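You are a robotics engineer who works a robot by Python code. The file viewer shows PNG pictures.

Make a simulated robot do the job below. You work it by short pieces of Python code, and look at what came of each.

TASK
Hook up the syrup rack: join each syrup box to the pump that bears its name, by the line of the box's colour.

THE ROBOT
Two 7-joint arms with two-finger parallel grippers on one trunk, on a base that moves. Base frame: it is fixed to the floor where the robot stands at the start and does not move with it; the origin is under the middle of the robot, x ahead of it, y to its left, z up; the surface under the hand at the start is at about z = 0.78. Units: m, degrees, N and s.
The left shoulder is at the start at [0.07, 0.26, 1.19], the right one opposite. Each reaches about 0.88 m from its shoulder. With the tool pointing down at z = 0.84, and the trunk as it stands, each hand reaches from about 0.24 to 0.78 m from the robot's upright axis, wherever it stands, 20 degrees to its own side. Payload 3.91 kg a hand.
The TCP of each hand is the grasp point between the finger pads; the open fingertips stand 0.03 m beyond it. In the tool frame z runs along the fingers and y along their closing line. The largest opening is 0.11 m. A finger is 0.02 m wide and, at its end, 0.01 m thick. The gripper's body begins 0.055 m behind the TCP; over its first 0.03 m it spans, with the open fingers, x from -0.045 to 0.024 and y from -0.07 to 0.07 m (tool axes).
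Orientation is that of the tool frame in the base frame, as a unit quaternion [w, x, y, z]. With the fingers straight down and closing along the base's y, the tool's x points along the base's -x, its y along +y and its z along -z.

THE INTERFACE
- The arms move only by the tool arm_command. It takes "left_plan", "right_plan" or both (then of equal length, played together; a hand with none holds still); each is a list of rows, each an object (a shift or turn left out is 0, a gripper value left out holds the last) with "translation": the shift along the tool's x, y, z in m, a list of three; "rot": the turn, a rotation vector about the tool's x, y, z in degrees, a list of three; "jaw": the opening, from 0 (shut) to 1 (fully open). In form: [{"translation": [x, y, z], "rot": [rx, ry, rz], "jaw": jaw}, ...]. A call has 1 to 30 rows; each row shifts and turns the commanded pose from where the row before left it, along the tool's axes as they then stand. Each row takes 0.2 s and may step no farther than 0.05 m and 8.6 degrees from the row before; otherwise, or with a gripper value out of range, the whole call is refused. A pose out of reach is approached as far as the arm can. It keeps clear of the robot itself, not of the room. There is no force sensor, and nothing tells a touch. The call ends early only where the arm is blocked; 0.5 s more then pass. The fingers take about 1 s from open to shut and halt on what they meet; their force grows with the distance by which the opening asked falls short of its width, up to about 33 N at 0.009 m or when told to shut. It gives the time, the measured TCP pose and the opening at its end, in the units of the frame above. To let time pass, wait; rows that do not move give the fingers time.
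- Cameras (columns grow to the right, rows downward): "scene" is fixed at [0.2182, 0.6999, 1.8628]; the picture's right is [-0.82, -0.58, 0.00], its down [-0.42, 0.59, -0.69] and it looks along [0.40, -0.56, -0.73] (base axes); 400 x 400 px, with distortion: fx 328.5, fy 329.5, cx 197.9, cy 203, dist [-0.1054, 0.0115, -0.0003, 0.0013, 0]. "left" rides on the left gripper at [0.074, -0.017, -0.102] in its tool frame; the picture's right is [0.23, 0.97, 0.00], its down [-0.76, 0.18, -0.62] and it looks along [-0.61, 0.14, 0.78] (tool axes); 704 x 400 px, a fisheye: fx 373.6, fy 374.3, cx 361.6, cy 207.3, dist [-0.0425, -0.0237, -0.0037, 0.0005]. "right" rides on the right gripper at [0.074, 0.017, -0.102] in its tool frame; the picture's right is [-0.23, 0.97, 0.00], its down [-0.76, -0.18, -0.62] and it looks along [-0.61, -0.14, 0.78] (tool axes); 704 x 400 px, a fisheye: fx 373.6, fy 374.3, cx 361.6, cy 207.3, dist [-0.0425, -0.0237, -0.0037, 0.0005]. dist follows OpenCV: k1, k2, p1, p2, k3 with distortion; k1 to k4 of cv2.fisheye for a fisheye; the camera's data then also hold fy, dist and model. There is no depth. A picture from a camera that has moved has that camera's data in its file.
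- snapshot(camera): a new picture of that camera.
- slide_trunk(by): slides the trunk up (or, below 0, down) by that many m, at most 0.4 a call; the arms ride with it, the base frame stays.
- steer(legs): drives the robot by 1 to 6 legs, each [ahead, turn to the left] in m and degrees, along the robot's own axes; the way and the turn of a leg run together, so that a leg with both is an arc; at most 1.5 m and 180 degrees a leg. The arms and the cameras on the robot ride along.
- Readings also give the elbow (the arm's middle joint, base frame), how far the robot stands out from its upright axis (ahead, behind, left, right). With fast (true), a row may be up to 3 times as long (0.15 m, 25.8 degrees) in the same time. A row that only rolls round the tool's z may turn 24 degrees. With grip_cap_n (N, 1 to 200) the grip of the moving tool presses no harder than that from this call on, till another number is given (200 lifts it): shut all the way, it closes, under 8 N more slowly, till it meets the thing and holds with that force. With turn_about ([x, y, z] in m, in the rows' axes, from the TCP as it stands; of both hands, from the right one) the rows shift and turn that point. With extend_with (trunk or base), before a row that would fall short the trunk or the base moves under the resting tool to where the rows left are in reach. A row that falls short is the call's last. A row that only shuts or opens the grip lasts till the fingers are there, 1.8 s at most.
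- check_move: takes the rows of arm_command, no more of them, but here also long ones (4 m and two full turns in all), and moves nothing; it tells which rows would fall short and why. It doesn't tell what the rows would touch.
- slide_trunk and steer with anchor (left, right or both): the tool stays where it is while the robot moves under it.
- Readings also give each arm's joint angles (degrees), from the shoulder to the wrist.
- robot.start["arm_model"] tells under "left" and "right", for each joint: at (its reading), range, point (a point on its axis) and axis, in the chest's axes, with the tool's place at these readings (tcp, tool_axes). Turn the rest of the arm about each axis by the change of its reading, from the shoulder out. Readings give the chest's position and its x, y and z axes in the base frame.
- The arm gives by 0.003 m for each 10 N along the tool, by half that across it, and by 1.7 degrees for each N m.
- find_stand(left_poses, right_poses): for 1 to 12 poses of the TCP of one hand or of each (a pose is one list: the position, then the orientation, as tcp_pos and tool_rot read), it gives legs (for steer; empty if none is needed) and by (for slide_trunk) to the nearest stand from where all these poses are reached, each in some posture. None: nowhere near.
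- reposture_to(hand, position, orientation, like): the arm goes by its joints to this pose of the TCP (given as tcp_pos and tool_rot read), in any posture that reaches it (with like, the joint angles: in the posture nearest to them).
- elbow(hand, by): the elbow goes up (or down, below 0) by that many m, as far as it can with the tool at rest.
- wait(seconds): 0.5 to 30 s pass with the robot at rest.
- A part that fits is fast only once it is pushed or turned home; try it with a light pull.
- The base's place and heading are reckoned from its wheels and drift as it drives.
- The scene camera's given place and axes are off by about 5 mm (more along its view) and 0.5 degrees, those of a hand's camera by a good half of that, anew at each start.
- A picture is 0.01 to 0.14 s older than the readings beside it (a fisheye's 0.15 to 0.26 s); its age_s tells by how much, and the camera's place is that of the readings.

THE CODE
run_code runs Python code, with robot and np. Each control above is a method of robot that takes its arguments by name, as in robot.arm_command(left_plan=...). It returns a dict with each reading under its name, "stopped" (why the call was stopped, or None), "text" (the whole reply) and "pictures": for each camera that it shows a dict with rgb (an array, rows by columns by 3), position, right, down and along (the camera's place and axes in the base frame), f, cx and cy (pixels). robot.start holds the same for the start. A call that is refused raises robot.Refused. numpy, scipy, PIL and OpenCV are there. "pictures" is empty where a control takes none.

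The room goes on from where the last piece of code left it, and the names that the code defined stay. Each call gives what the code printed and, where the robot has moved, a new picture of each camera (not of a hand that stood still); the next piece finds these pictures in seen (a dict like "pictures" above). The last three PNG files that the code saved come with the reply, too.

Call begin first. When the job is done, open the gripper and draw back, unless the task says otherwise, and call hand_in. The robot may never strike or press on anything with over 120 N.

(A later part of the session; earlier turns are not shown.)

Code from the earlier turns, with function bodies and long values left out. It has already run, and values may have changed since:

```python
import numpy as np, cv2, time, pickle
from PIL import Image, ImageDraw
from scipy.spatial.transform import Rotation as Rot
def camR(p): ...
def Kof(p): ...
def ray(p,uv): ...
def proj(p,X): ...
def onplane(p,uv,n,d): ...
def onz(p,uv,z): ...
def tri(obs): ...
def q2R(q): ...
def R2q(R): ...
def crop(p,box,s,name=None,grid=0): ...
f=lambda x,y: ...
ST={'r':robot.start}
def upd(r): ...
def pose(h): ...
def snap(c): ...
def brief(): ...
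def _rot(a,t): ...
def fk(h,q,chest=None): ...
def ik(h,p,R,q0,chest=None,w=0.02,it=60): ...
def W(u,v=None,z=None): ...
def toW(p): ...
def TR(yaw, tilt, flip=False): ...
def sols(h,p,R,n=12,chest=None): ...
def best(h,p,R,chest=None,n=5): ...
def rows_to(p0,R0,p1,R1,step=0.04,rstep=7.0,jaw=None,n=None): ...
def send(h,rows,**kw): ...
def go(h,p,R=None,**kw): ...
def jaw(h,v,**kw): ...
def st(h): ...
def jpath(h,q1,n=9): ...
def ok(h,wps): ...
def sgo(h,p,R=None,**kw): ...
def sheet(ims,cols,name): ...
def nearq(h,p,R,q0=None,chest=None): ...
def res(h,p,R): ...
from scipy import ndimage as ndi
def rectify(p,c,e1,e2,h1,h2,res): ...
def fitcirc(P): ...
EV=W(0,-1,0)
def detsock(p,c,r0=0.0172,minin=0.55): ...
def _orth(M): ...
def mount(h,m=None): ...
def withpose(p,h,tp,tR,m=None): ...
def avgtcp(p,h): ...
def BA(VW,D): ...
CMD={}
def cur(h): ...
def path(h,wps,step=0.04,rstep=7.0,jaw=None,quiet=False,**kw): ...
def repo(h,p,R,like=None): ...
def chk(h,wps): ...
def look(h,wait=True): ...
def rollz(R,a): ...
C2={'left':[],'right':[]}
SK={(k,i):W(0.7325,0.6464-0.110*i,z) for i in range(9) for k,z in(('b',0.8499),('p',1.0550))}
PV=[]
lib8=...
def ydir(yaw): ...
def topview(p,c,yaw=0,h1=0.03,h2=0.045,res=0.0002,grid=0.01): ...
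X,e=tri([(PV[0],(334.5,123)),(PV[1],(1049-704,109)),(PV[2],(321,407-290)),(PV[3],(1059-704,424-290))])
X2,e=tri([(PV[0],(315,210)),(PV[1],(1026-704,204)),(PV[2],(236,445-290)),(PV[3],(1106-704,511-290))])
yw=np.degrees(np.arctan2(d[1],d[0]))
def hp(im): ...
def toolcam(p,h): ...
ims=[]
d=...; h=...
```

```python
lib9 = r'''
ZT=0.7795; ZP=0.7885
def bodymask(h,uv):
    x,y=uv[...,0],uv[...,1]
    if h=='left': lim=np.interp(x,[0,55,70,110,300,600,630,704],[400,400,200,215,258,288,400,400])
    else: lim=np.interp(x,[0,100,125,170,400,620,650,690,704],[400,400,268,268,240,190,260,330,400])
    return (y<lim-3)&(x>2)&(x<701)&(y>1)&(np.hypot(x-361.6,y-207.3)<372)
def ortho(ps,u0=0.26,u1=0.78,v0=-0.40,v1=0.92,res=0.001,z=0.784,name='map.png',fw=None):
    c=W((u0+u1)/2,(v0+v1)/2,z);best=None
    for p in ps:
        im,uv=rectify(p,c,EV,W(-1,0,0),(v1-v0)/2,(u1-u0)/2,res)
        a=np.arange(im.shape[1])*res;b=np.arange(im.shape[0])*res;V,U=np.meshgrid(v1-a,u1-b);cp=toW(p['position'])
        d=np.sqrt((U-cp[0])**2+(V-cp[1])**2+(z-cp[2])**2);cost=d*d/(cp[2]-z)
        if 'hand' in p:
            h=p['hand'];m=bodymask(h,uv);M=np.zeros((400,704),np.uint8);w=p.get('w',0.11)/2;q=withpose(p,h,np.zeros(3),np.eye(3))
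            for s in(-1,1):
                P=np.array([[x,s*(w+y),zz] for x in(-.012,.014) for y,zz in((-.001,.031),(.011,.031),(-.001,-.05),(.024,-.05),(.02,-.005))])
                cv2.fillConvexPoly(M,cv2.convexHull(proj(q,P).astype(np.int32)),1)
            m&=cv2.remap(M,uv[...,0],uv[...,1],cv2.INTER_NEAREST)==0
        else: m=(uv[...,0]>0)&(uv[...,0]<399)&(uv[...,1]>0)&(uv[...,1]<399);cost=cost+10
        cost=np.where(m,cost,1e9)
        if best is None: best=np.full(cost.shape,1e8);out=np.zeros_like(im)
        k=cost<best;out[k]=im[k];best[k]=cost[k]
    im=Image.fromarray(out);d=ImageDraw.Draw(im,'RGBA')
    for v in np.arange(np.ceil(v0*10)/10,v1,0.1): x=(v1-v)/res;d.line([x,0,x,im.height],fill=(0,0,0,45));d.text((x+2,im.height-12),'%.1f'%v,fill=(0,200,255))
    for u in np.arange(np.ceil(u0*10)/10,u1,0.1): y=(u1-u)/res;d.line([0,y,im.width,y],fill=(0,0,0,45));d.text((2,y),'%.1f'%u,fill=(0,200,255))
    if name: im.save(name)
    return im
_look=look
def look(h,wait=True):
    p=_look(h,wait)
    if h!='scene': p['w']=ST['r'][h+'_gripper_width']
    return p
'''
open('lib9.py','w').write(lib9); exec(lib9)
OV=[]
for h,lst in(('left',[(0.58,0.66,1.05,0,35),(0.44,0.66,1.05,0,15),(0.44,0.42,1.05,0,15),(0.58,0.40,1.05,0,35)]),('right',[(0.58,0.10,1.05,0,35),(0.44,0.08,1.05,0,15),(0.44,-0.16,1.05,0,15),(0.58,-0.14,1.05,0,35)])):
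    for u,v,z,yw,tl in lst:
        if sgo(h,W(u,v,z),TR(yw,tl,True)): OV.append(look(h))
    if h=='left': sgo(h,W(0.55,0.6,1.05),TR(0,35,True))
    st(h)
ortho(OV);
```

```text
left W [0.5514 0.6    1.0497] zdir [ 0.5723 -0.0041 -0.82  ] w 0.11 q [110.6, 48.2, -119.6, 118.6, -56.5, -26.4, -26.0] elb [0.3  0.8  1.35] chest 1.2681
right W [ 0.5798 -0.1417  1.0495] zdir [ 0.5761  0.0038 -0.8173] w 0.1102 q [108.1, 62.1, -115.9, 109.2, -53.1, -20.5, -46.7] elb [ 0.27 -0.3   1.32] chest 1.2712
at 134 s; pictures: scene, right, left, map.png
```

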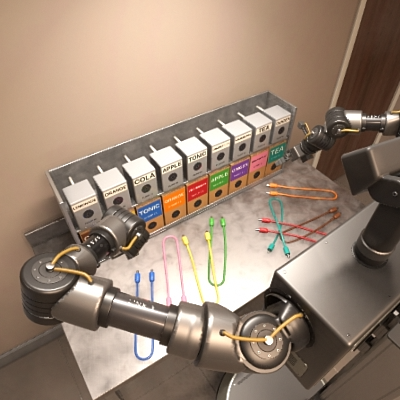

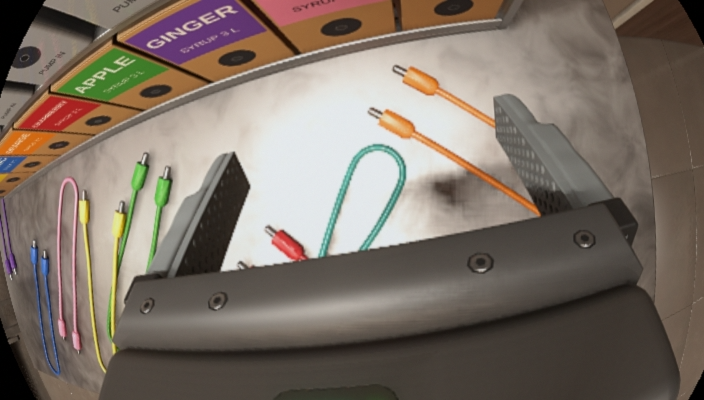

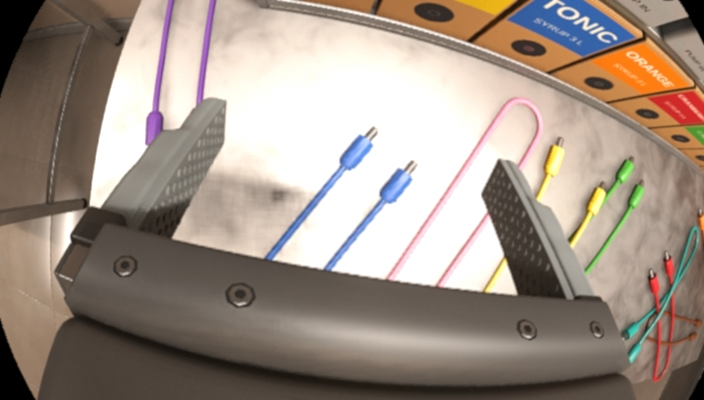

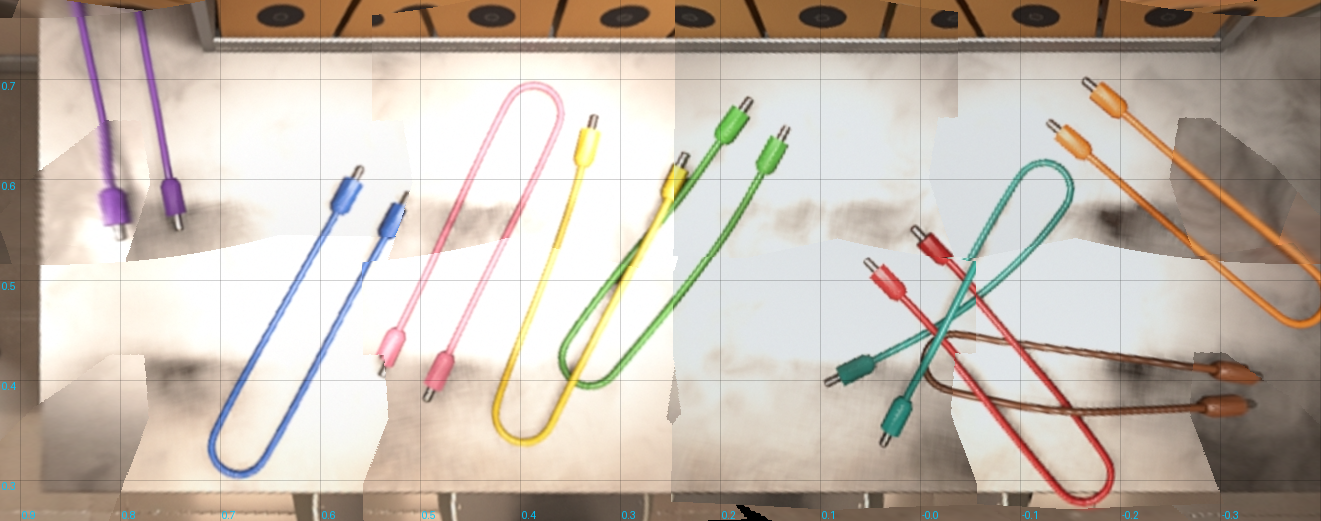

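```python
h='right'
R=TR(-27,45,True);c=W(0.625,0.149,ZP)
print(sgo(h,c-0.014*ydir(-27)+[0,0,0.075],R)); st(h)
FP=[]
for j in(0.0,0.36):
    jaw(h,j); FP.append(look(h)); print(FP[-1]['w'])
sheet([crop(p,(260,60,460,240),3.5,None,20) for p in FP],2,'r.png')
```

```text
True
right W [0.6123 0.1556 0.8638] zdir [ 0.6321 -0.3172 -0.707 ] w 0.1102 q [79.9, 0.7, -117.7, 75.0, -75.0, -46.1, 20.6] elb [0.43 0.04 1.19] chest 1.2678
0.0
0.0397
at 140 s; pictures: scene, right, r.png
```

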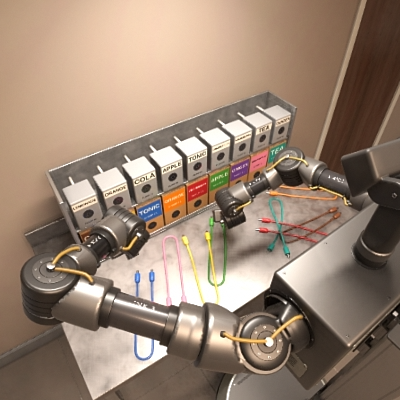

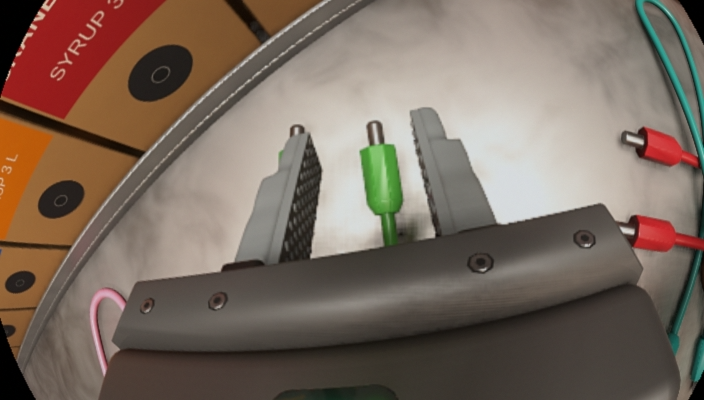

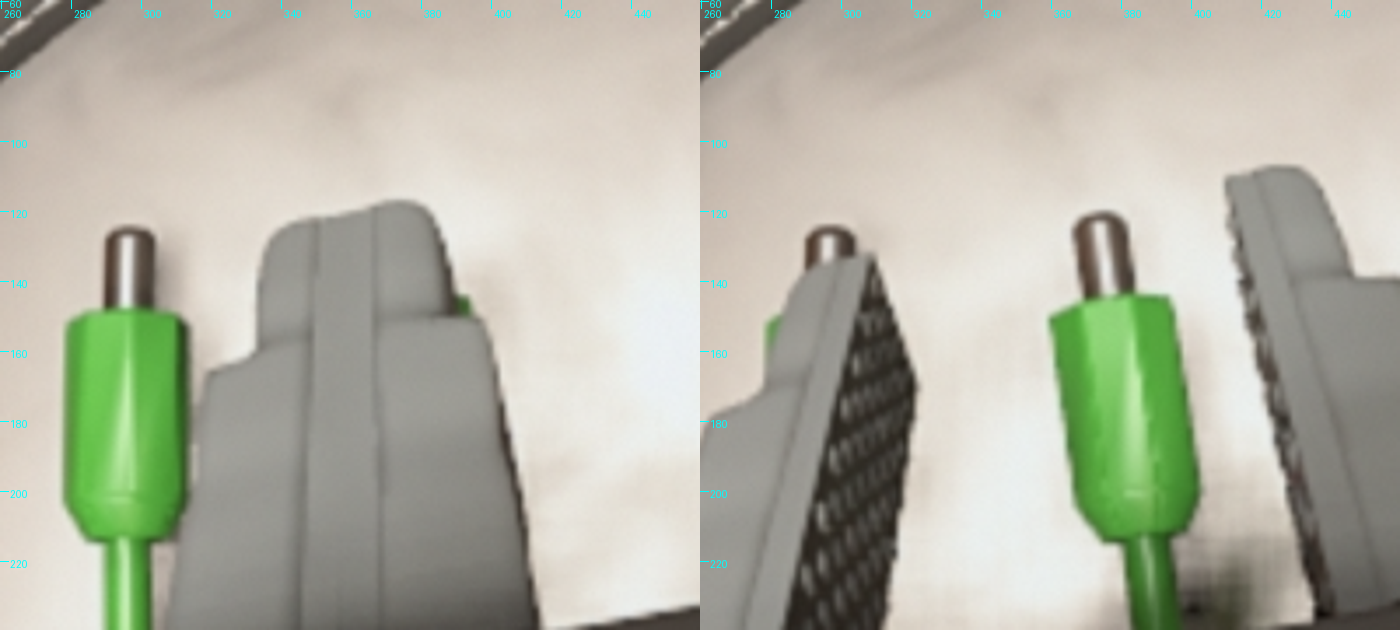

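```python
def shiftcam(p,h,y): return withpose(p,h,np.array([0,-y,0.]),np.eye(3))
p=FP[1]
for nm,s,a,b in(('Ltop',-1,(308.9,131.8),(234,151.5)),('Llow',-1,(321.5,169.5),(249.7,186.5)),('Rtop',1,(409.5,110.1),(494,96))):
    print(nm,*tri([(shiftcam(p,'right',s*0.0397/2),a),(shiftcam(p,'right',s*0.1102/2),b)]))
lib10 = r'''
HUE={'green':(50,22),'blue':(110,12),'yellow':(27,8),'orange':(14,6),'red':(0,6),'pink':(171,9),'purple':(138,14),'teal':(85,14),'brown':(9,7)}
def cmask(im,col,smin=None):
    hsv=cv2.cvtColor(im,cv2.COLOR_RGB2HSV).astype(int);h0,dh=HUE[col];d=np.abs((hsv[...,0]-h0+90)%180-90)
    if smin is None: smin=45 if col=='pink' else 85 if col in('teal','purple','blue','green') else 105
    return (d<=dh)&(hsv[...,1]>=smin)&(hsv[...,2]>35)
def _tmpl(res,n):
    yy,xx=np.mgrid[:n,:n]-(n-1)/2;x=xx*res;f=-yy*res   # f: forward, 0 at the shoulder-0.018
    s=f-0.018
    hw=np.where(s>-0.030,0.0096,0.0096-(-0.030-s)*0.5)
    body=(s<0)&(s>-0.037)&(np.abs(x)<hw);cable=(s<=-0.037)&(s>-0.045)&(np.abs(x)<0.0035)
    ring=ndi.binary_dilation(body,iterations=int(0.004/res))&~body&~((s<-0.035)&(np.abs(x)<0.005))
    return (body|cable).astype(np.float32)-1.2*ring
def findplug(p,col,c,yaw,rad=0.02,dyaw=30,z=None):
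    """centre (18 mm behind the shoulder) and yaw of a plug lying on the table"""
    c=np.array(c,float)
    if z is not None: c[2]=z
    res=0.0005;T=_tmpl(res,121);best=None
    def ev(c,y,rad):
        im,_=rectify(p,c,ydir(y-90),-ydir(y),0.03+rad,0.03+rad,res);m=cmask(im,col).astype(np.float32)
        s=cv2.matchTemplate(m,T,cv2.TM_CCORR);s=cv2.GaussianBlur(s,(0,0),1);j,i=np.unravel_index(s.argmax(),s.shape)
        return s.max()/(T>0).sum(),c+(i*res-rad)*ydir(y-90)-(j*res-rad)*ydir(y),y
    best=max((ev(c,y,rad) for y in np.arange(yaw-dyaw,yaw+dyaw+.1,5)),key=lambda a:a[0])
    o=[ev(best[1],y,0.004) for y in np.arange(best[2]-8,best[2]+8.1,1)]
    s=np.array([a[0] for a in o]);w=np.exp((s-s.max())/0.006);w/=w.sum()
    return sum(a[1]*k for a,k in zip(o,w)),float(sum(a[2]*k for a,k in zip(o,w))),float(s.max())
'''
open('lib10.py','w').write(lib10); exec(lib10)
c,yw,s=findplug(FP[1],'green',W(0.625,0.149,ZP),-27);print(toW(c),yw,s)
ims=[topview(FP[1],c,yw)]
for p in PV[:3]:
    cb,yb,s=findplug(p,'blue',W(0.585,0.577,ZP),-27);print(toW(cb),yb,s);ims.append(topview(p,cb,yb))
sheet(ims,4,'l.png')
```

```text
Ltop [ 0.0099 -0.0008  0.0295] [array([0. , 0.2]), array([-0. , -0.2])]
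Llow [-0.0091 -0.001   0.0293] [array([0.1, 0.5]), array([-0.1, -0.5])]
Rtop [0.0106 0.0013 0.0284] [array([0., 0.]), array([-0., -0.])]
Traceback (most recent call last):
  File "code24", line 34, in <module>
    c,yw,s=findplug(FP[1],'green',W(0.625,0.149,ZP),-27);print(toW(c),yw,s)
           ~~~~~~~~^^^^^^^^^^^^^^^^^^^^^^^^^^^^^^^^^^^^^
cv2.error: OpenCV(4.12.0) /io/opencv/modules/imgproc/src/templmatch.cpp:1168: error: (-215:Assertion failed) (depth == CV_8U || depth == CV_32F) && type == _templ.type() && _img.dims() <= 2 in function 'matchTemplate'
at 140 s; pictures: none, as the robot has not moved
```

```python
lib10=lib10.replace("return (body|cable).astype(np.float32)-1.2*ring","return ((body|cable)-1.2*ring).astype(np.float32)")
open('lib10.py','w').write(lib10); exec(lib10)
c,yw,s=findplug(FP[1],'green',W(0.625,0.149,ZP),-27);print(toW(c),yw,s)
ims=[topview(FP[1],c,yw)]
for p in PV[:3]:
    cb,yb,s=findplug(p,'blue',W(0.585,0.577,ZP),-27);print(toW(cb),yb,s);ims.append(topview(p,cb,yb))
sheet(ims,4,'l.png')
```

```text
[0.6259 0.1474 0.7885] -28.372099534728804 0.8685475705159368
[0.5848 0.5766 0.7885] -28.39443319348504 0.8720226732911313
[0.5835 0.5774 0.7885] -27.84408176674151 0.923841087488375
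[0.5864 0.5763 0.7885] -27.768496225092143 0.8214178617475482
at 140 s; pictures: l.png
```

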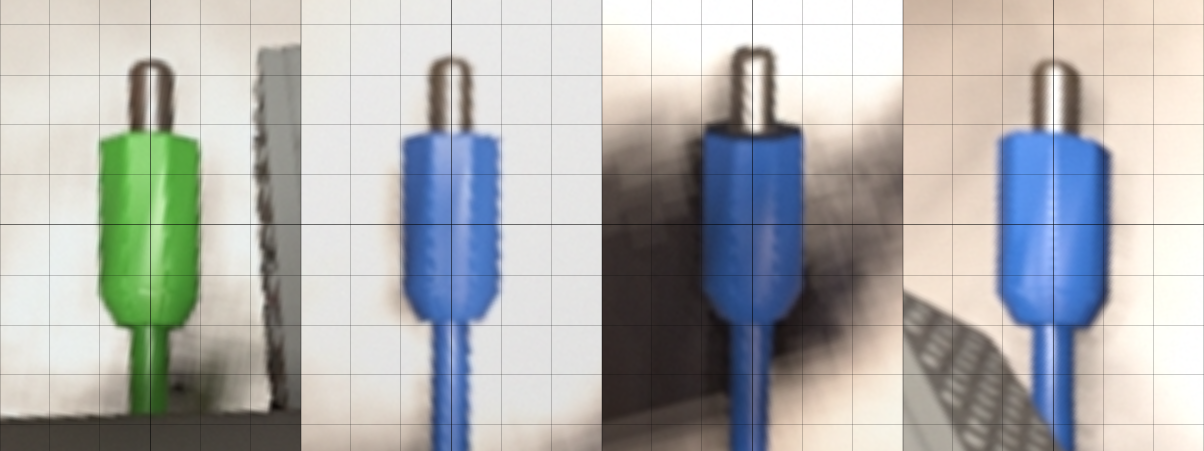

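```python
lib11 = r'''
def graspose(c,yaw,tilt=45,back=0.002,clear=0.0012):
    R=TR(yaw,tilt,True);t=np.radians(tilt)
    low=R@np.array([-0.0098,0,0.0293]) if tilt>3 else R@np.array([0,0,0.0293])
    if 3<tilt<40: pass
    f=ydir(yaw);hgt=ZP-ZT-clear
    if tilt>3:
        a=-min(hgt*np.tan(t),0.0098/np.cos(t)*2);b=min(hgt/np.tan(t),0.0196/np.cos(t)+a);mid=(a+b)/2
    else: mid=0
    P=np.array(c,float)-(back+mid)*f;P[2]=c[2]-hgt
    return P-low,R
'''
open('lib11.py','w').write(lib11); exec(lib11)
h='right';P,R=graspose(c,yw);print(toW(P))
go(h,P+[0,0,0.02],R);go(h,P,R,step=0.007);A0=look(h);st(h)
jaw(h,0);A1=look(h);st(h)
go(h,P+[0,0,0.06],R,step=0.015);A2=look(h);st(h)
sheet([crop(p,(300,40,420,220),3.8,None,20) for p in(A0,A1,A2)],3,'r.png')
```

```text
[0.612  0.1549 0.8083]
right W [0.6129 0.1553 0.8084] zdir [ 0.6201 -0.3381 -0.7079] w 0.0397 q [74.2, -1.4, -120.7, 65.7, -66.7, -46.8, 14.8] elb [0.42 0.06 1.15] chest 1.2669
right W [0.6131 0.1555 0.8082] zdir [ 0.6201 -0.3381 -0.7079] w 0.0181 q [74.1, -1.4, -120.7, 65.6, -66.7, -46.8, 14.7] elb [0.42 0.06 1.15] chest 1.2669
right W [0.6134 0.1551 0.8688] zdir [ 0.6198 -0.3376 -0.7084] w 0.0181 q [80.3, 0.3, -117.2, 74.3, -76.7, -45.2, 21.8] elb [0.43 0.05 1.19] chest 1.2673
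at 145 s; pictures: scene, right, r.png
```

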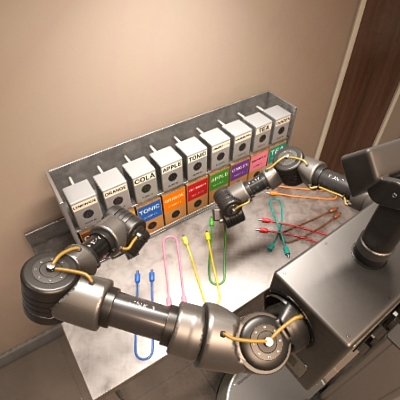

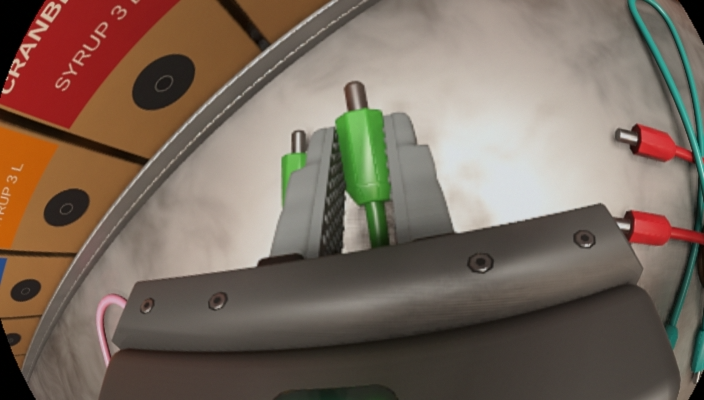

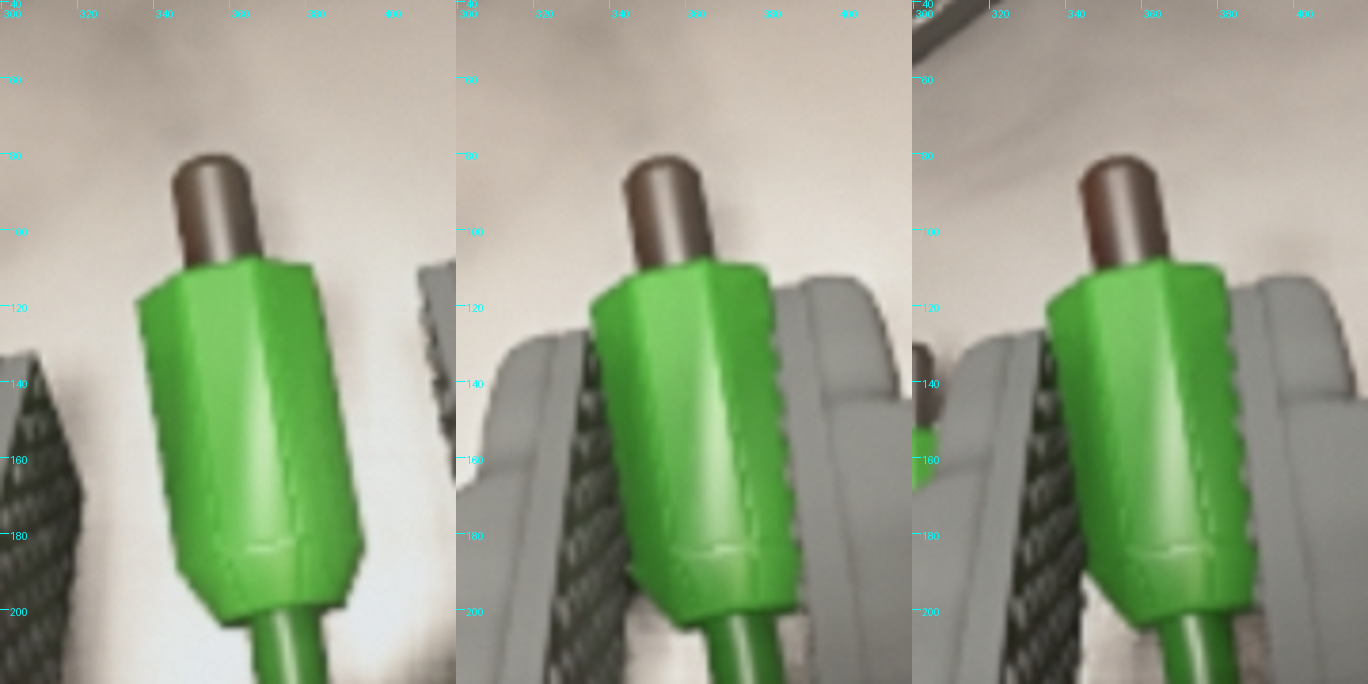

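```python
tip=onz(A1,(353.7,80.3),ZP)[0];tp,tR=A1['tcp'];TIP=tR.T@(tip-tp);print(toW(tip),TIP)
RI=TR(0,45,True)
s=SK[('b',5)]
Pin=s-RI@TIP
print(toW(Pin))
print(sgo('right',Pin-W(0.015,0,0),RI,step=0.02))
print(sgo('left',W(0.62,0.30,0.90),TR(-65,65,True)));st('left')
B=look('right');BL=look('left')
def mark(p,Xs,box,s):
    im=crop(p,box,s);d=ImageDraw.Draw(im)
    for X,col in Xs:
        x,y=(proj(p,X)[0]+.5-box[:2])*s;d.line([x-8,y,x+8,y],fill=col);d.line([x,y-8,x,y+8],fill=col)
    return im
def around(p,X,w,hh):
    x,y=proj(p,X)[0];return (int(x-w),int(y-hh),int(x+w),int(y+hh))
tw=B['tcp'][0]+B['tcp'][1]@TIP
sheet([mark(p,[(tw,'red'),(s,'cyan')],around(p,tw,70,60),5) for p in(B,BL)],2,'r.png')
```

```text
[0.6553 0.1313 0.7885] [0.0209 0.0007 0.0487]
[0.6833 0.0971 0.8696]
True
OFF left [ 0.0036 -0.0013  0.0022] 0.2 deg | 
True
left W [0.6236 0.2987 0.9022] zdir [ 0.3816 -0.8223 -0.422 ] w 0.11 q [73.5, 22.5, -116.5, 76.2, 8.9, 6.8, -101.4] elb [0.39 0.66 1.16] chest 1.2694
at 150 s; pictures: scene, right, left, r.png
```

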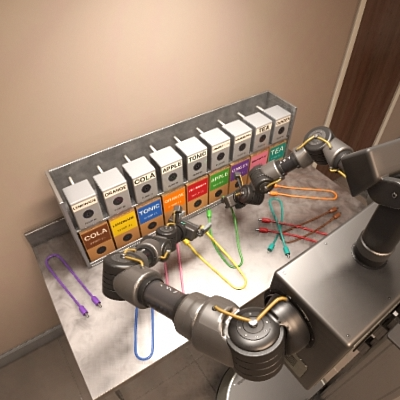

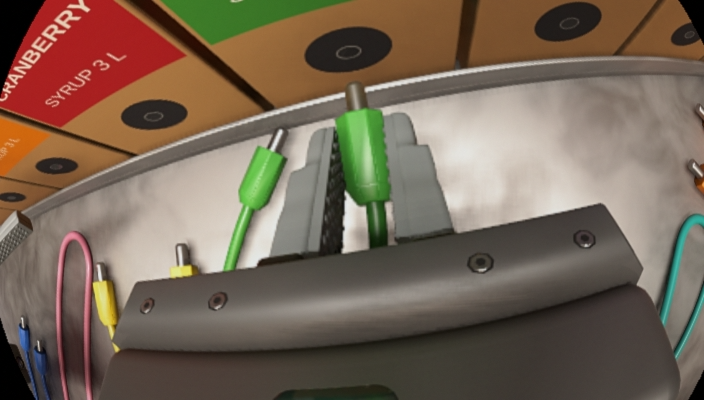

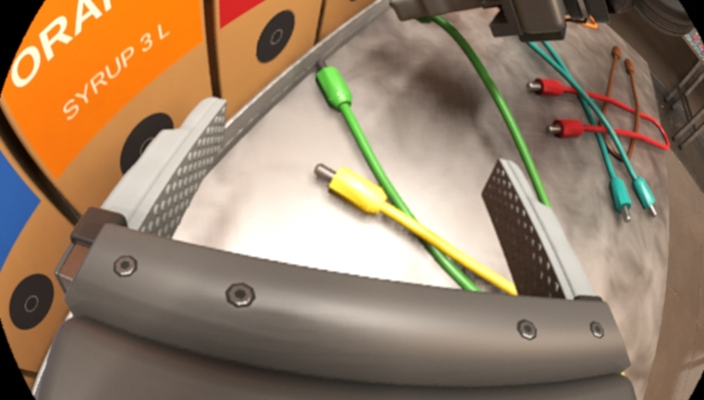

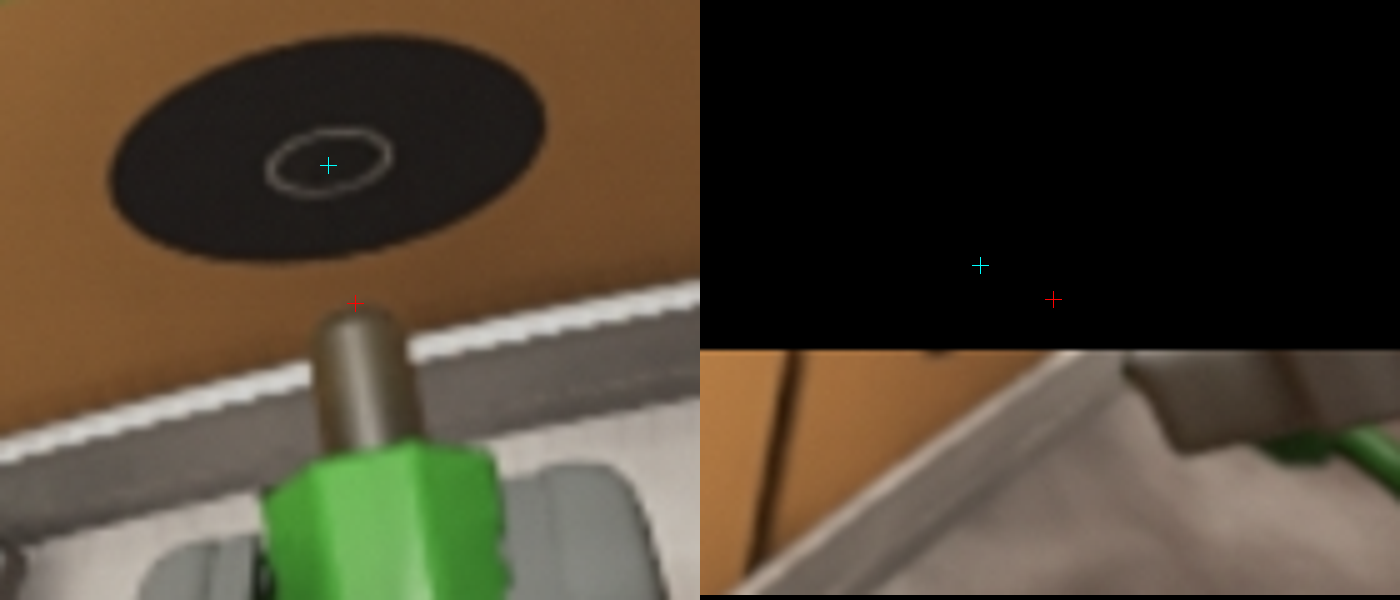

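```python
print(sgo('left',W(0.63,0.28,0.885),TR(-62,84,True)));st('left')
B=look('right');BL=look('left')
tw=B['tcp'][0]+B['tcp'][1]@TIP
print(toW(tw-s))
for p in(B,BL):
    d=detsock(p,s); print(None if d is None else toW(d['X']-s))
mark(BL,[(tw,'red'),(s,'cyan')],around(BL,tw,70,40),8).save('r.png')
```

```text
True
left W [0.6302 0.2804 0.8853] zdir [ 0.47   -0.8763 -0.1059] w 0.11 q [58.8, 17.8, -108.8, 61.7, 28.1, 16.7, -106.2] elb [0.36 0.63 1.07] chest 1.2694
[-0.0146 -0.     -0.0002]
[-0.     -0.0001  0.0012]
[0.     0.0005 0.0004]
at 153 s; pictures: scene, left, r.png
```

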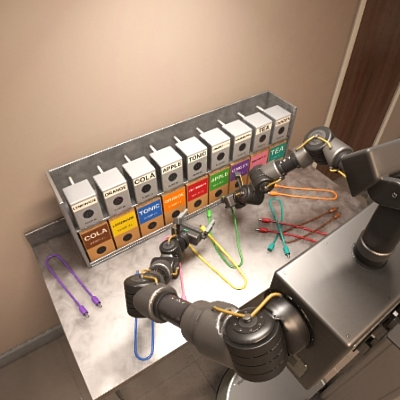

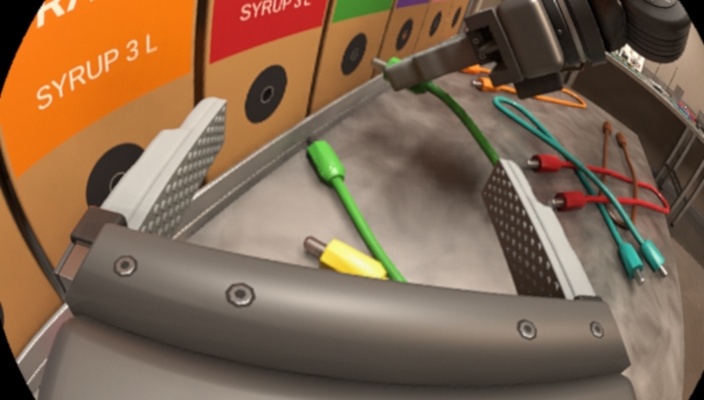

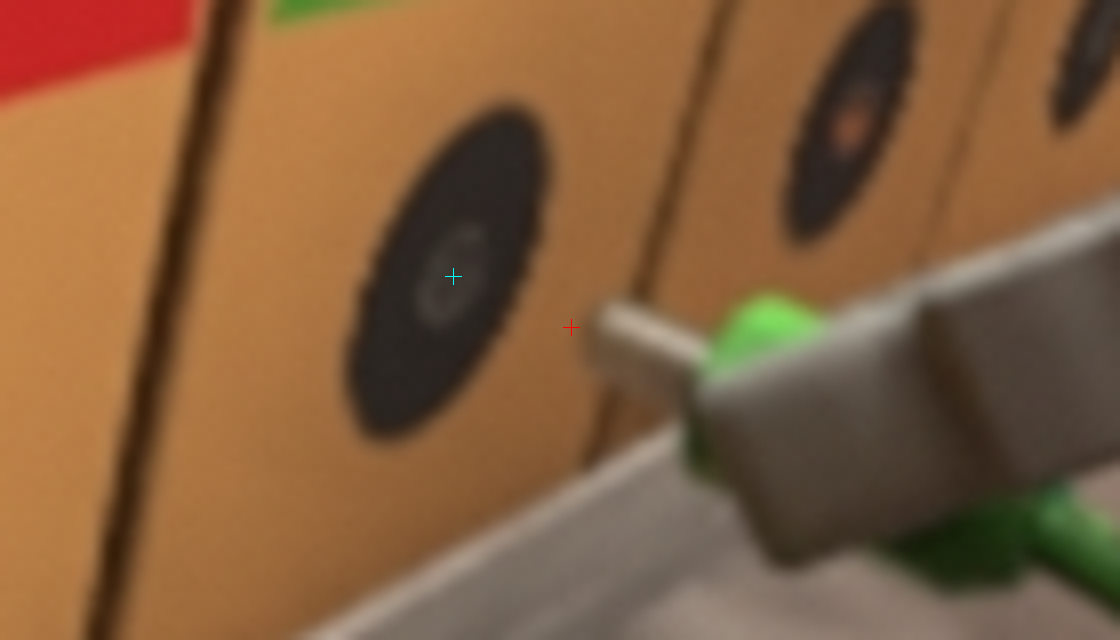

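```python
h='right';IM=[]
def lag(h):
    p,R=cur(h);pp,RR=pose(h);return (toW(pp-p)*1000).round(1),np.degrees(toW(Rot.from_matrix(RR@R.T).as_rotvec())).round(1)
for d in(-0.002,0.004,0.010,0.015,0.019):
    go(h,Pin+W(d,0,0.0003),RI,step=0.004);p=look(h);IM.append(p);k=detsock(p,s,minin=0.4)
    print(d,lag(h),p['w'],None if k is None else (toW(k['X']-s)*1000).round(1))
BL=look('left')
sheet([crop(p,(290,30,420,210),2.15) for p in IM],5,'r.png');mark(BL,[(s,'cyan')],around(BL,s,70,40),6).save('l.png')
```

```text
-0.002 (array([-0.8, -0.2,  0.7]), array([ 0.4,  0.1, -0.1])) 0.0181 [-0.  -0.   1.7]
0.004 (array([ 0.1, -0.7,  1.5]), array([ 0.4,  0.1, -0.1])) 0.0181 [-0.  0.  1.]
0.01 (array([-1.4,  0.9, -0.8]), array([-0.1,  0.5,  0. ])) 0.0181 [-0.  -0.3  3.4]
0.015 (array([-1.4, -0.5,  1. ]), array([-0.2,  0.6, -0. ])) 0.0181 [ 0.  -0.5  4.3]
OFF right [-0.0041  0.0003 -0.0002] 0.7 deg | 
0.019 (array([-4. ,  0.3, -0.2]), array([-0.1,  0.7, -0.1])) 0.0181 [ 0.  -0.5  0.9]
at 160 s; pictures: scene, right, r.png, l.png
```

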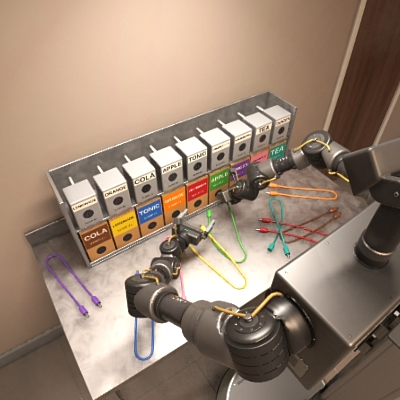

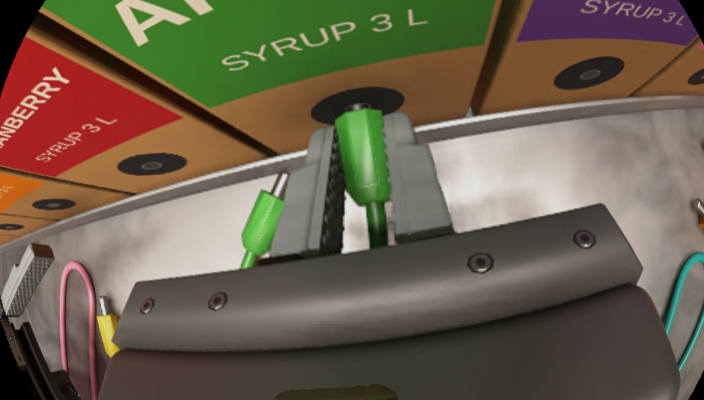

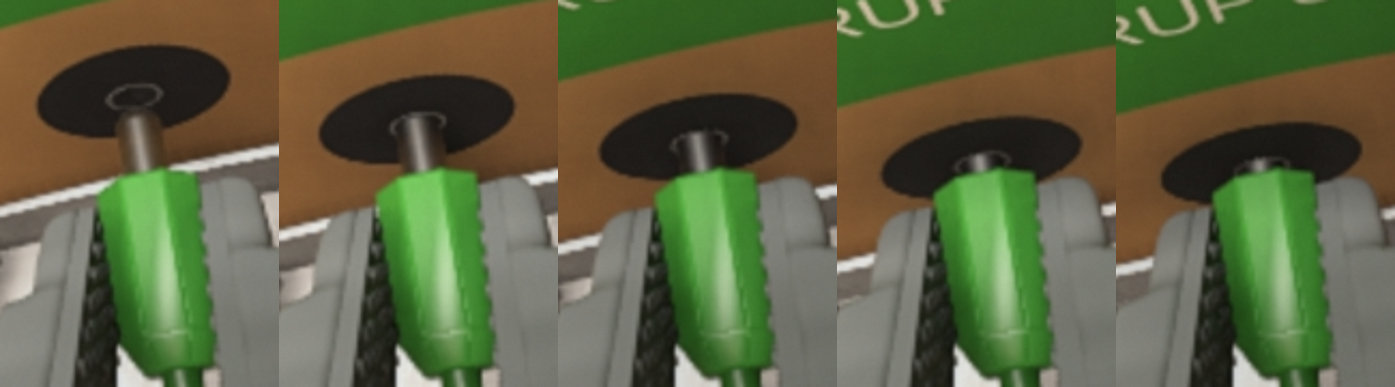

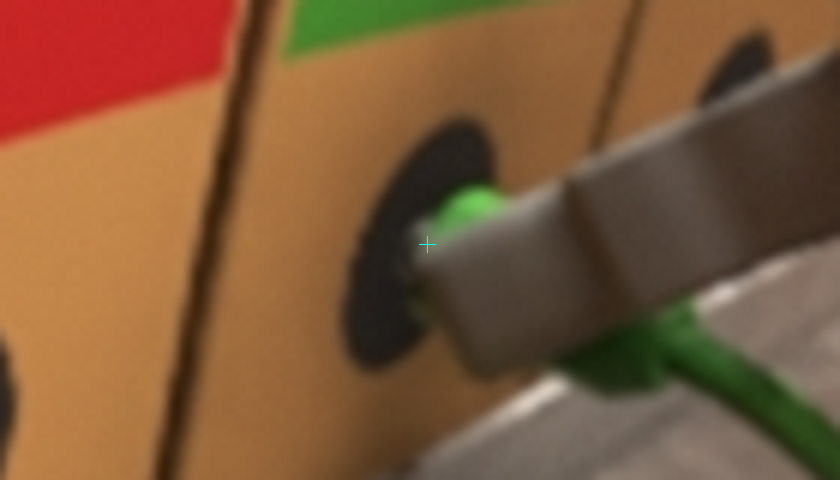

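```python
IM=[IM[-1]]
for d in(0.021,0.023,0.025):
    go(h,Pin+W(d,0,0.0003),RI,step=0.004,quiet=True);p=look(h);IM.append(p)
    print(d,lag(h),p['w'],h in CMD)
sheet([crop(p,(320,80,400,210),4.3,None,10) for p in IM],4,'r.png')
```

```text
0.021 (array([-5.9,  0.2, -0.9]), array([-0.1,  0.7, -0.1])) 0.0181 True
0.023 (array([-3.6,  0.3, -0.3]), array([-0.2,  0.6, -0.1])) 0.0181 True
0.025 (array([-5.5,  0.3, -0.2]), array([-0.1,  0.6, -0.1])) 0.0181 True
at 163 s; pictures: scene, right, r.png
```

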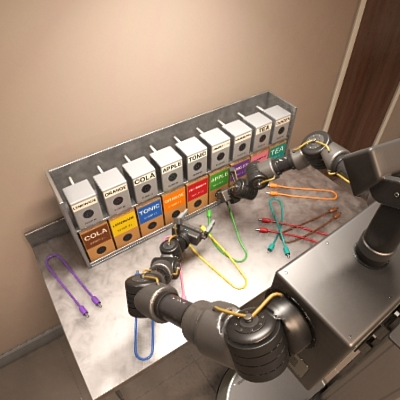

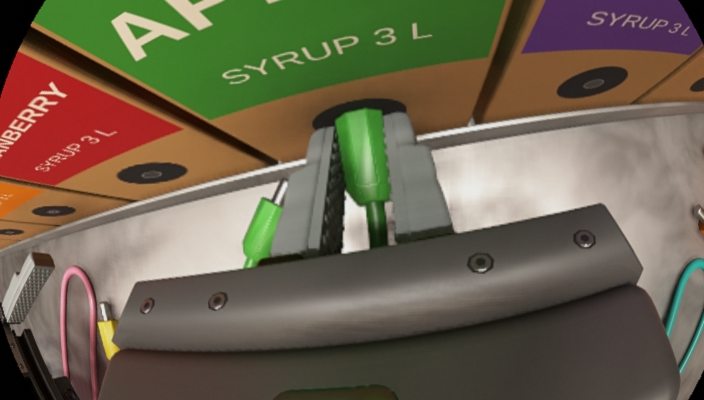

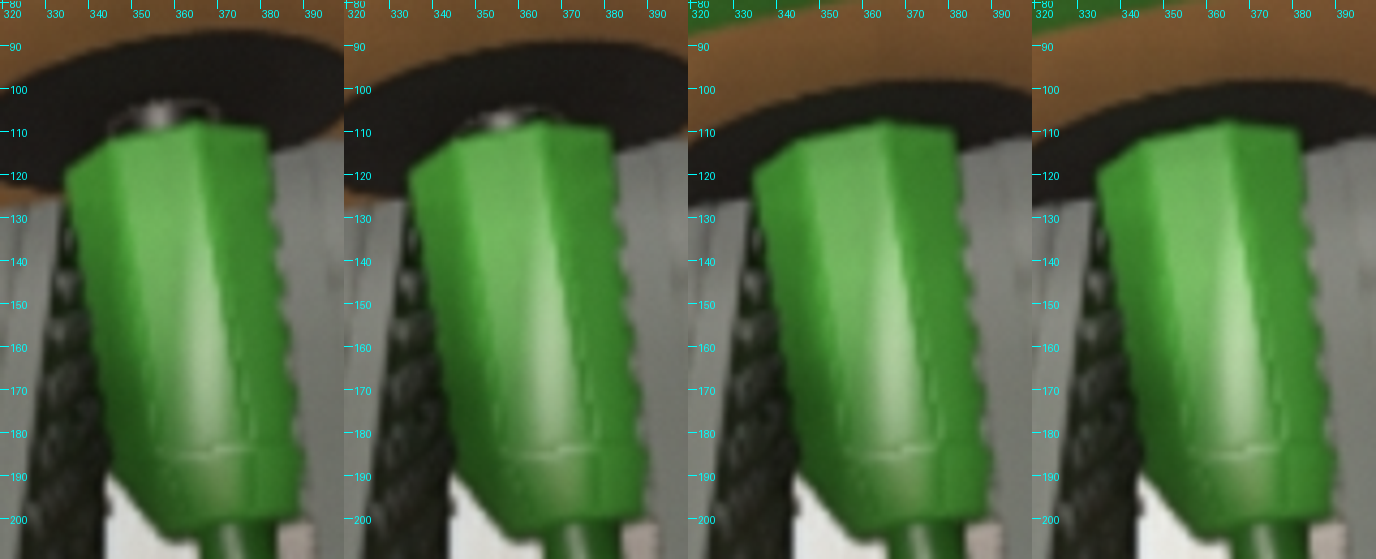

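```python
IM=[IM[-1]]
for d in(0.0170,0.0195):
    go(h,Pin+W(d,0,0.0003),RI,step=0.004,quiet=True);p=look(h);IM.append(p)
    print(d,lag(h),p['w'],h in CMD)
jaw(h,0.33);IM.append(look(h))
go(h,Pin+W(-0.01,0,0.05),RI,step=0.015)
sheet([crop(p,(320,80,400,210),4.3,None,10) for p in IM],4,'r.png')
BL=look('left');mark(BL,[(s,'cyan')],around(BL,s,70,40),6).save('l.png')
```

```text
0.017 (array([ 2.2,  0.3, -0.6]), array([-0. ,  0.1,  0. ])) 0.0181 True
0.0195 (array([-0.2,  0.2, -0.5]), array([-0. ,  0.2, -0.1])) 0.0181 True
at 168 s; pictures: scene, right, r.png, l.png
```

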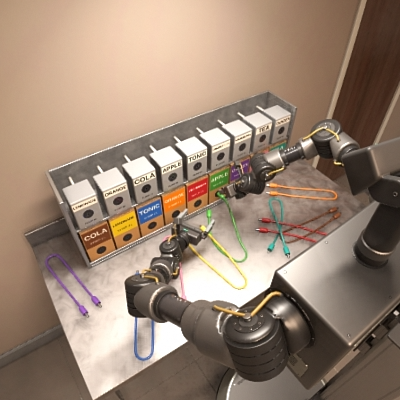

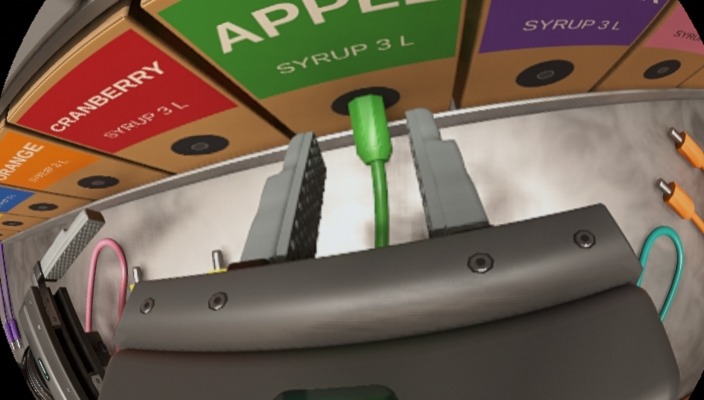

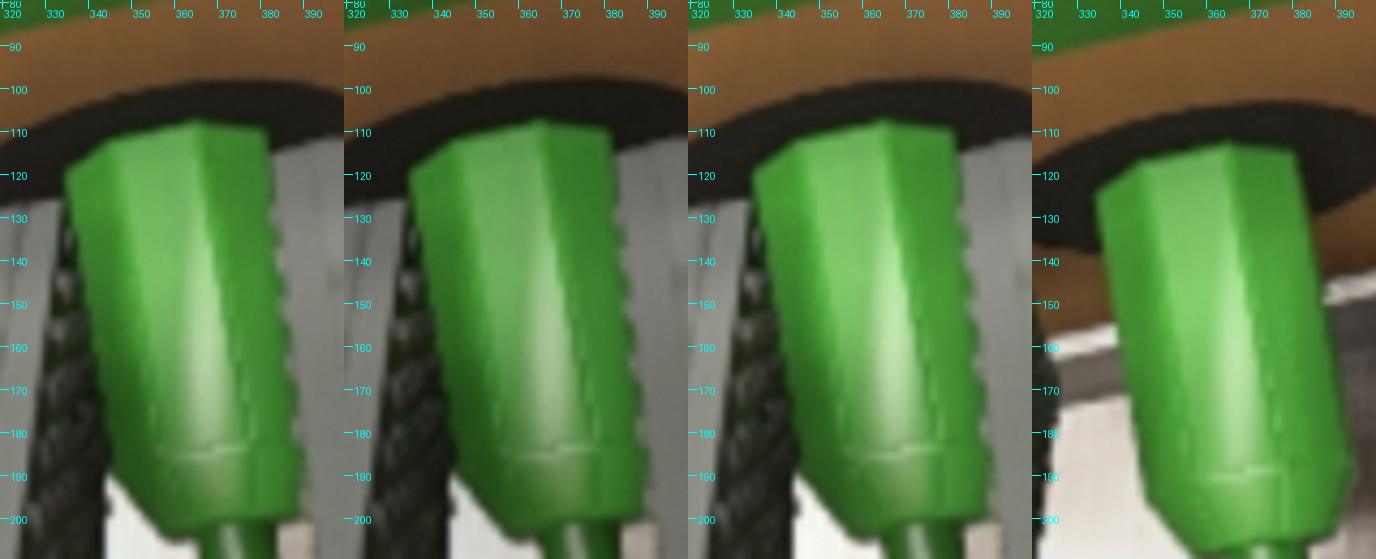

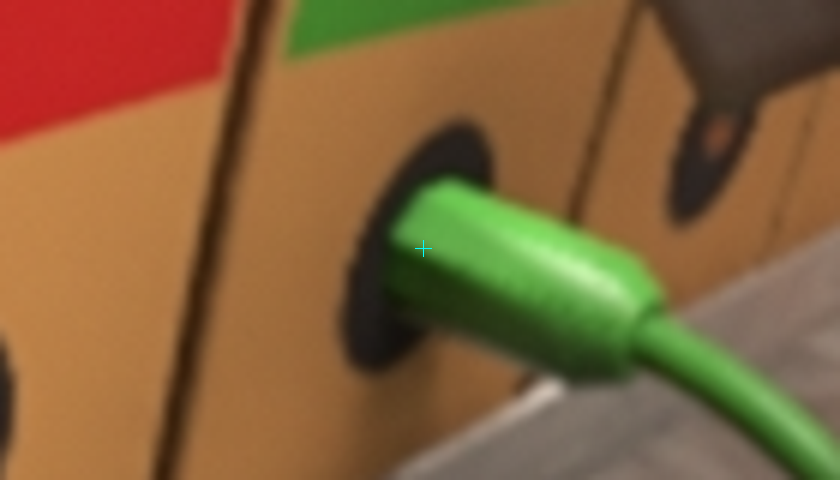

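```python
lib12 = r'''
HOLD={}
def lag(h):
    p,R=cur(h);pp,RR=pose(h);return (toW(pp-p)*1000).round(1)
def sheet(ims,cols,name):
    w=max(m.width for m in ims);hh=max(m.height for m in ims); rows=-(-len(ims)//cols); o=Image.new('RGB',(w*cols,hh*rows))
    for i,m in enumerate(ims): o.paste(m,((i%cols)*w,(i//cols)*hh))
    o.save(name)
def must(h,wps,**kw):
    if not ok(h,wps): raise RuntimeError('out of reach')
    r=path(h,wps,**kw)
    if h not in CMD: raise RuntimeError('move fell short')
    return r
def hover(h,col,uv,yaw,tilt=45,up=0.06,open_=0.36,rad=0.02,via=()):
    c=W(uv[0],uv[1],ZP);P,R=graspose(c,yaw,tilt)
    must(h,list(via)+[(P+[0,0,up],R)],jaw=open_)
    p=look(h);c,yw,s=findplug(p,col,c,yaw,rad=rad);print('plug',toW(c),round(yw,1),round(s,2))
    HOLD[h]=dict(col=col,c=c,yaw=yw,tilt=tilt,score=s,im=[topview(p,c,yw,0.04,0.045,0.00025)]);return p
def inhand(p,h): 
    return crop(p,(300,40,430,220) if h=='right' else (300,40,430,220),2)
def grab(h,lift=0.06,back=0.002,dy=0.0,clear=0.0012,dyaw=0):
    H=HOLD[h];P,R=graspose(H['c']+dy*ydir(H['yaw']+90),H['yaw']+dyaw,H['tilt'],back,clear)
    if not ok(h,[(P+[0,0,0.025],R),(P,R)]): raise RuntimeError('reach')
    go(h,P+[0,0,0.025],R,step=0.02);go(h,P,R,step=0.008);l=lag(h)
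    jaw(h,0);p=look(h);tp,tR=p['tcp']
    c,yw,s=findplug(p,H['col'],H['c'],H['yaw'],rad=0.008,dyaw=5)
    H['cT']=tR.T@(c-tp);H['aT']=tR.T@ydir(yw);H['w']=p['w'];H['p1']=p
    print('grip w',p['w'],'lag',l,'centre in tool',H['cT'],'dyaw',round(yw-H['yaw'],1),'score',round(s,2))
    H['im'].append(inhand(p,h))
    if lift:
        go(h,P+[0,0,lift],R,step=0.015);p=look(h);H['im'].append(inhand(p,h));H['p2']=p;print('lifted w',p['w'])
    sheet(H['im'],len(H['im']),'grab.png')
def tipT(h):
    H=HOLD[h];t=np.radians(H['tilt']);a=np.array([np.sin(t),0,np.cos(t)]);a=np.array([np.cos(t),0,np.sin(t)])
    T=H['cT']+TIPOFF*a;T[1]=0.5*T[1];return T
def present(h,key,via=(),gap=0.015,step=0.03):
    H=HOLD[h];R=TR(0,H['tilt'],True);s=SK[key];P=s-R@tipT(h);H['key']=key;H['Pin']=P;H['R']=R
    must(h,list(via)+[(P-W(gap+0.02,0,0),R),(P-W(gap,0,0),R)],step=step)
    p=look(h);d=detsock(p,s,minin=0.5);tw=p['tcp'][0]+p['tcp'][1]@tipT(h);H['p3']=p
    print('w',p['w'],'lag',lag(h),'socket seen',None if d is None else (toW(d['X']-s)*1000).round(1),'tip-socket',(toW(tw-s)*1000).round(1))
    if d is not None: H['dv']=toW(d['X']-tw)[1]
    ims=[mark(q,[(q['tcp'][0]+q['tcp'][1]@tipT(h),'red')]+([(s,'cyan')] if q is p else []),(300,20,430,220),3) for q in(H['p1'],p)]
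    sheet(ims,2,'pre.png')
def push(h,dv=0,dz=0,dmax=0.025):
    H=HOLD[h];P=H['Pin']+W(0,dv,dz+0.0003);R=H['R'];H['P']=P;ims=[]
    go(h,P+W(-0.003,0,0),R,step=0.006);go(h,P+W(0.010,0,0),R,step=0.003,quiet=True);l=lag(h);p=look(h);ims.append(inhand(p,h));print('at 10 mm lag',lag(h))
    if lag(h)[0]<-4.0 or h not in CMD:
        go(h,P+W(-0.01,0,0),R,step=0.005);ims.append(inhand(look(h),h));sheet(ims,len(ims),'push.png');print('DID NOT ENTER');return False
    go(h,P+W(dmax,0,0),R,step=0.003,quiet=True);p=look(h);ims.append(inhand(p,h));l1=lag(h)
    go(h,P+W(0.0155,0,0),R,step=0.004,quiet=True);p=look(h);ims.append(inhand(p,h));l2=lag(h)
    go(h,P+W(0.018,0,0),R,step=0.004,quiet=True)
    print('pushed lag',l1,'depth',round(dmax*1000+l1[0],1),'| pulled lag',l2,'depth',round(15.5+l2[0],1),'w',p['w'])
    H['pim']=ims;sheet([m.resize((int(m.width*1.3),int(m.height*1.3)),Image.BICUBIC) for m in ims],len(ims),'push.png');return True
def release(h,up=0.06,back=0.04,open_=0.33):
    H=HOLD[h];jaw(h,open_);p,R=cur(h);go(h,p+W(-back,0,up),R,step=0.015);DONE[H['key']]=H['col']
def mark(p,Xs,box,s):
    im=crop(p,box,s);d=ImageDraw.Draw(im)
    for X,col in Xs:
        x,y=(proj(p,X)[0]+.5-box[:2])*s;d.line([x-8,y,x+8,y],fill=col);d.line([x,y-8,x,y+8],fill=col)
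    return im
OVL={'left':[(0.58,0.66,1.05,0,35),(0.44,0.66,1.05,0,15),(0.44,0.42,1.05,0,15),(0.58,0.40,1.05,0,35)],'right':[(0.58,0.10,1.05,0,35),(0.44,0.08,1.05,0,15),(0.44,-0.16,1.05,0,15),(0.58,-0.14,1.05,0,35)]}
MAPV={}
def survey(h,idx=(0,1,2,3),draw=True):
    p,R=cur(h)
    if p[2]<0.98: q=toW(p);sgo(h,W(min(q[0],0.6),q[1],1.0),R)
    for i in idx:
        u,v,z,yw,tl=OVL[h][i]
        if sgo(h,W(u,v,z),TR(yw,tl,True),step=0.05,rstep=8.5,jaw=1.0): MAPV[(h,i)]=look(h)
    if draw: ortho(list(MAPV.values()),v0=-0.46,v1=0.90)
'''
open('lib12.py','w').write(lib12); exec(lib12)
DONE={('b',5):'green'}
c1,y1,s1=findplug(A1,'green',c,yw,rad=0.008,dyaw=5);print(toW(c1),y1,s1,(tip-c1)@ydir(yw),(tip-c1)@ydir(yw+90))
TIPOFF=float((tip-c1)@ydir(yw))
go('left',W(0.58,0.42,0.95),TR(-30,60,True))
survey('left',(3,2,1,0),False);survey('right')
```

```text
[0.6279 0.148  0.7885] -29.922876264544133 0.8058817002029084 0.03205985075275768 -0.0017056123791933952
OFF left [-0.0022 -0.0016  0.0027] 0.8 deg | 
OFF left [-0.0038 -0.0007  0.001 ] 0.4 deg | 
OFF right [-0.0032  0.001   0.0018] 0.2 deg |
at 187 s; pictures: scene, right, left, map.png
```

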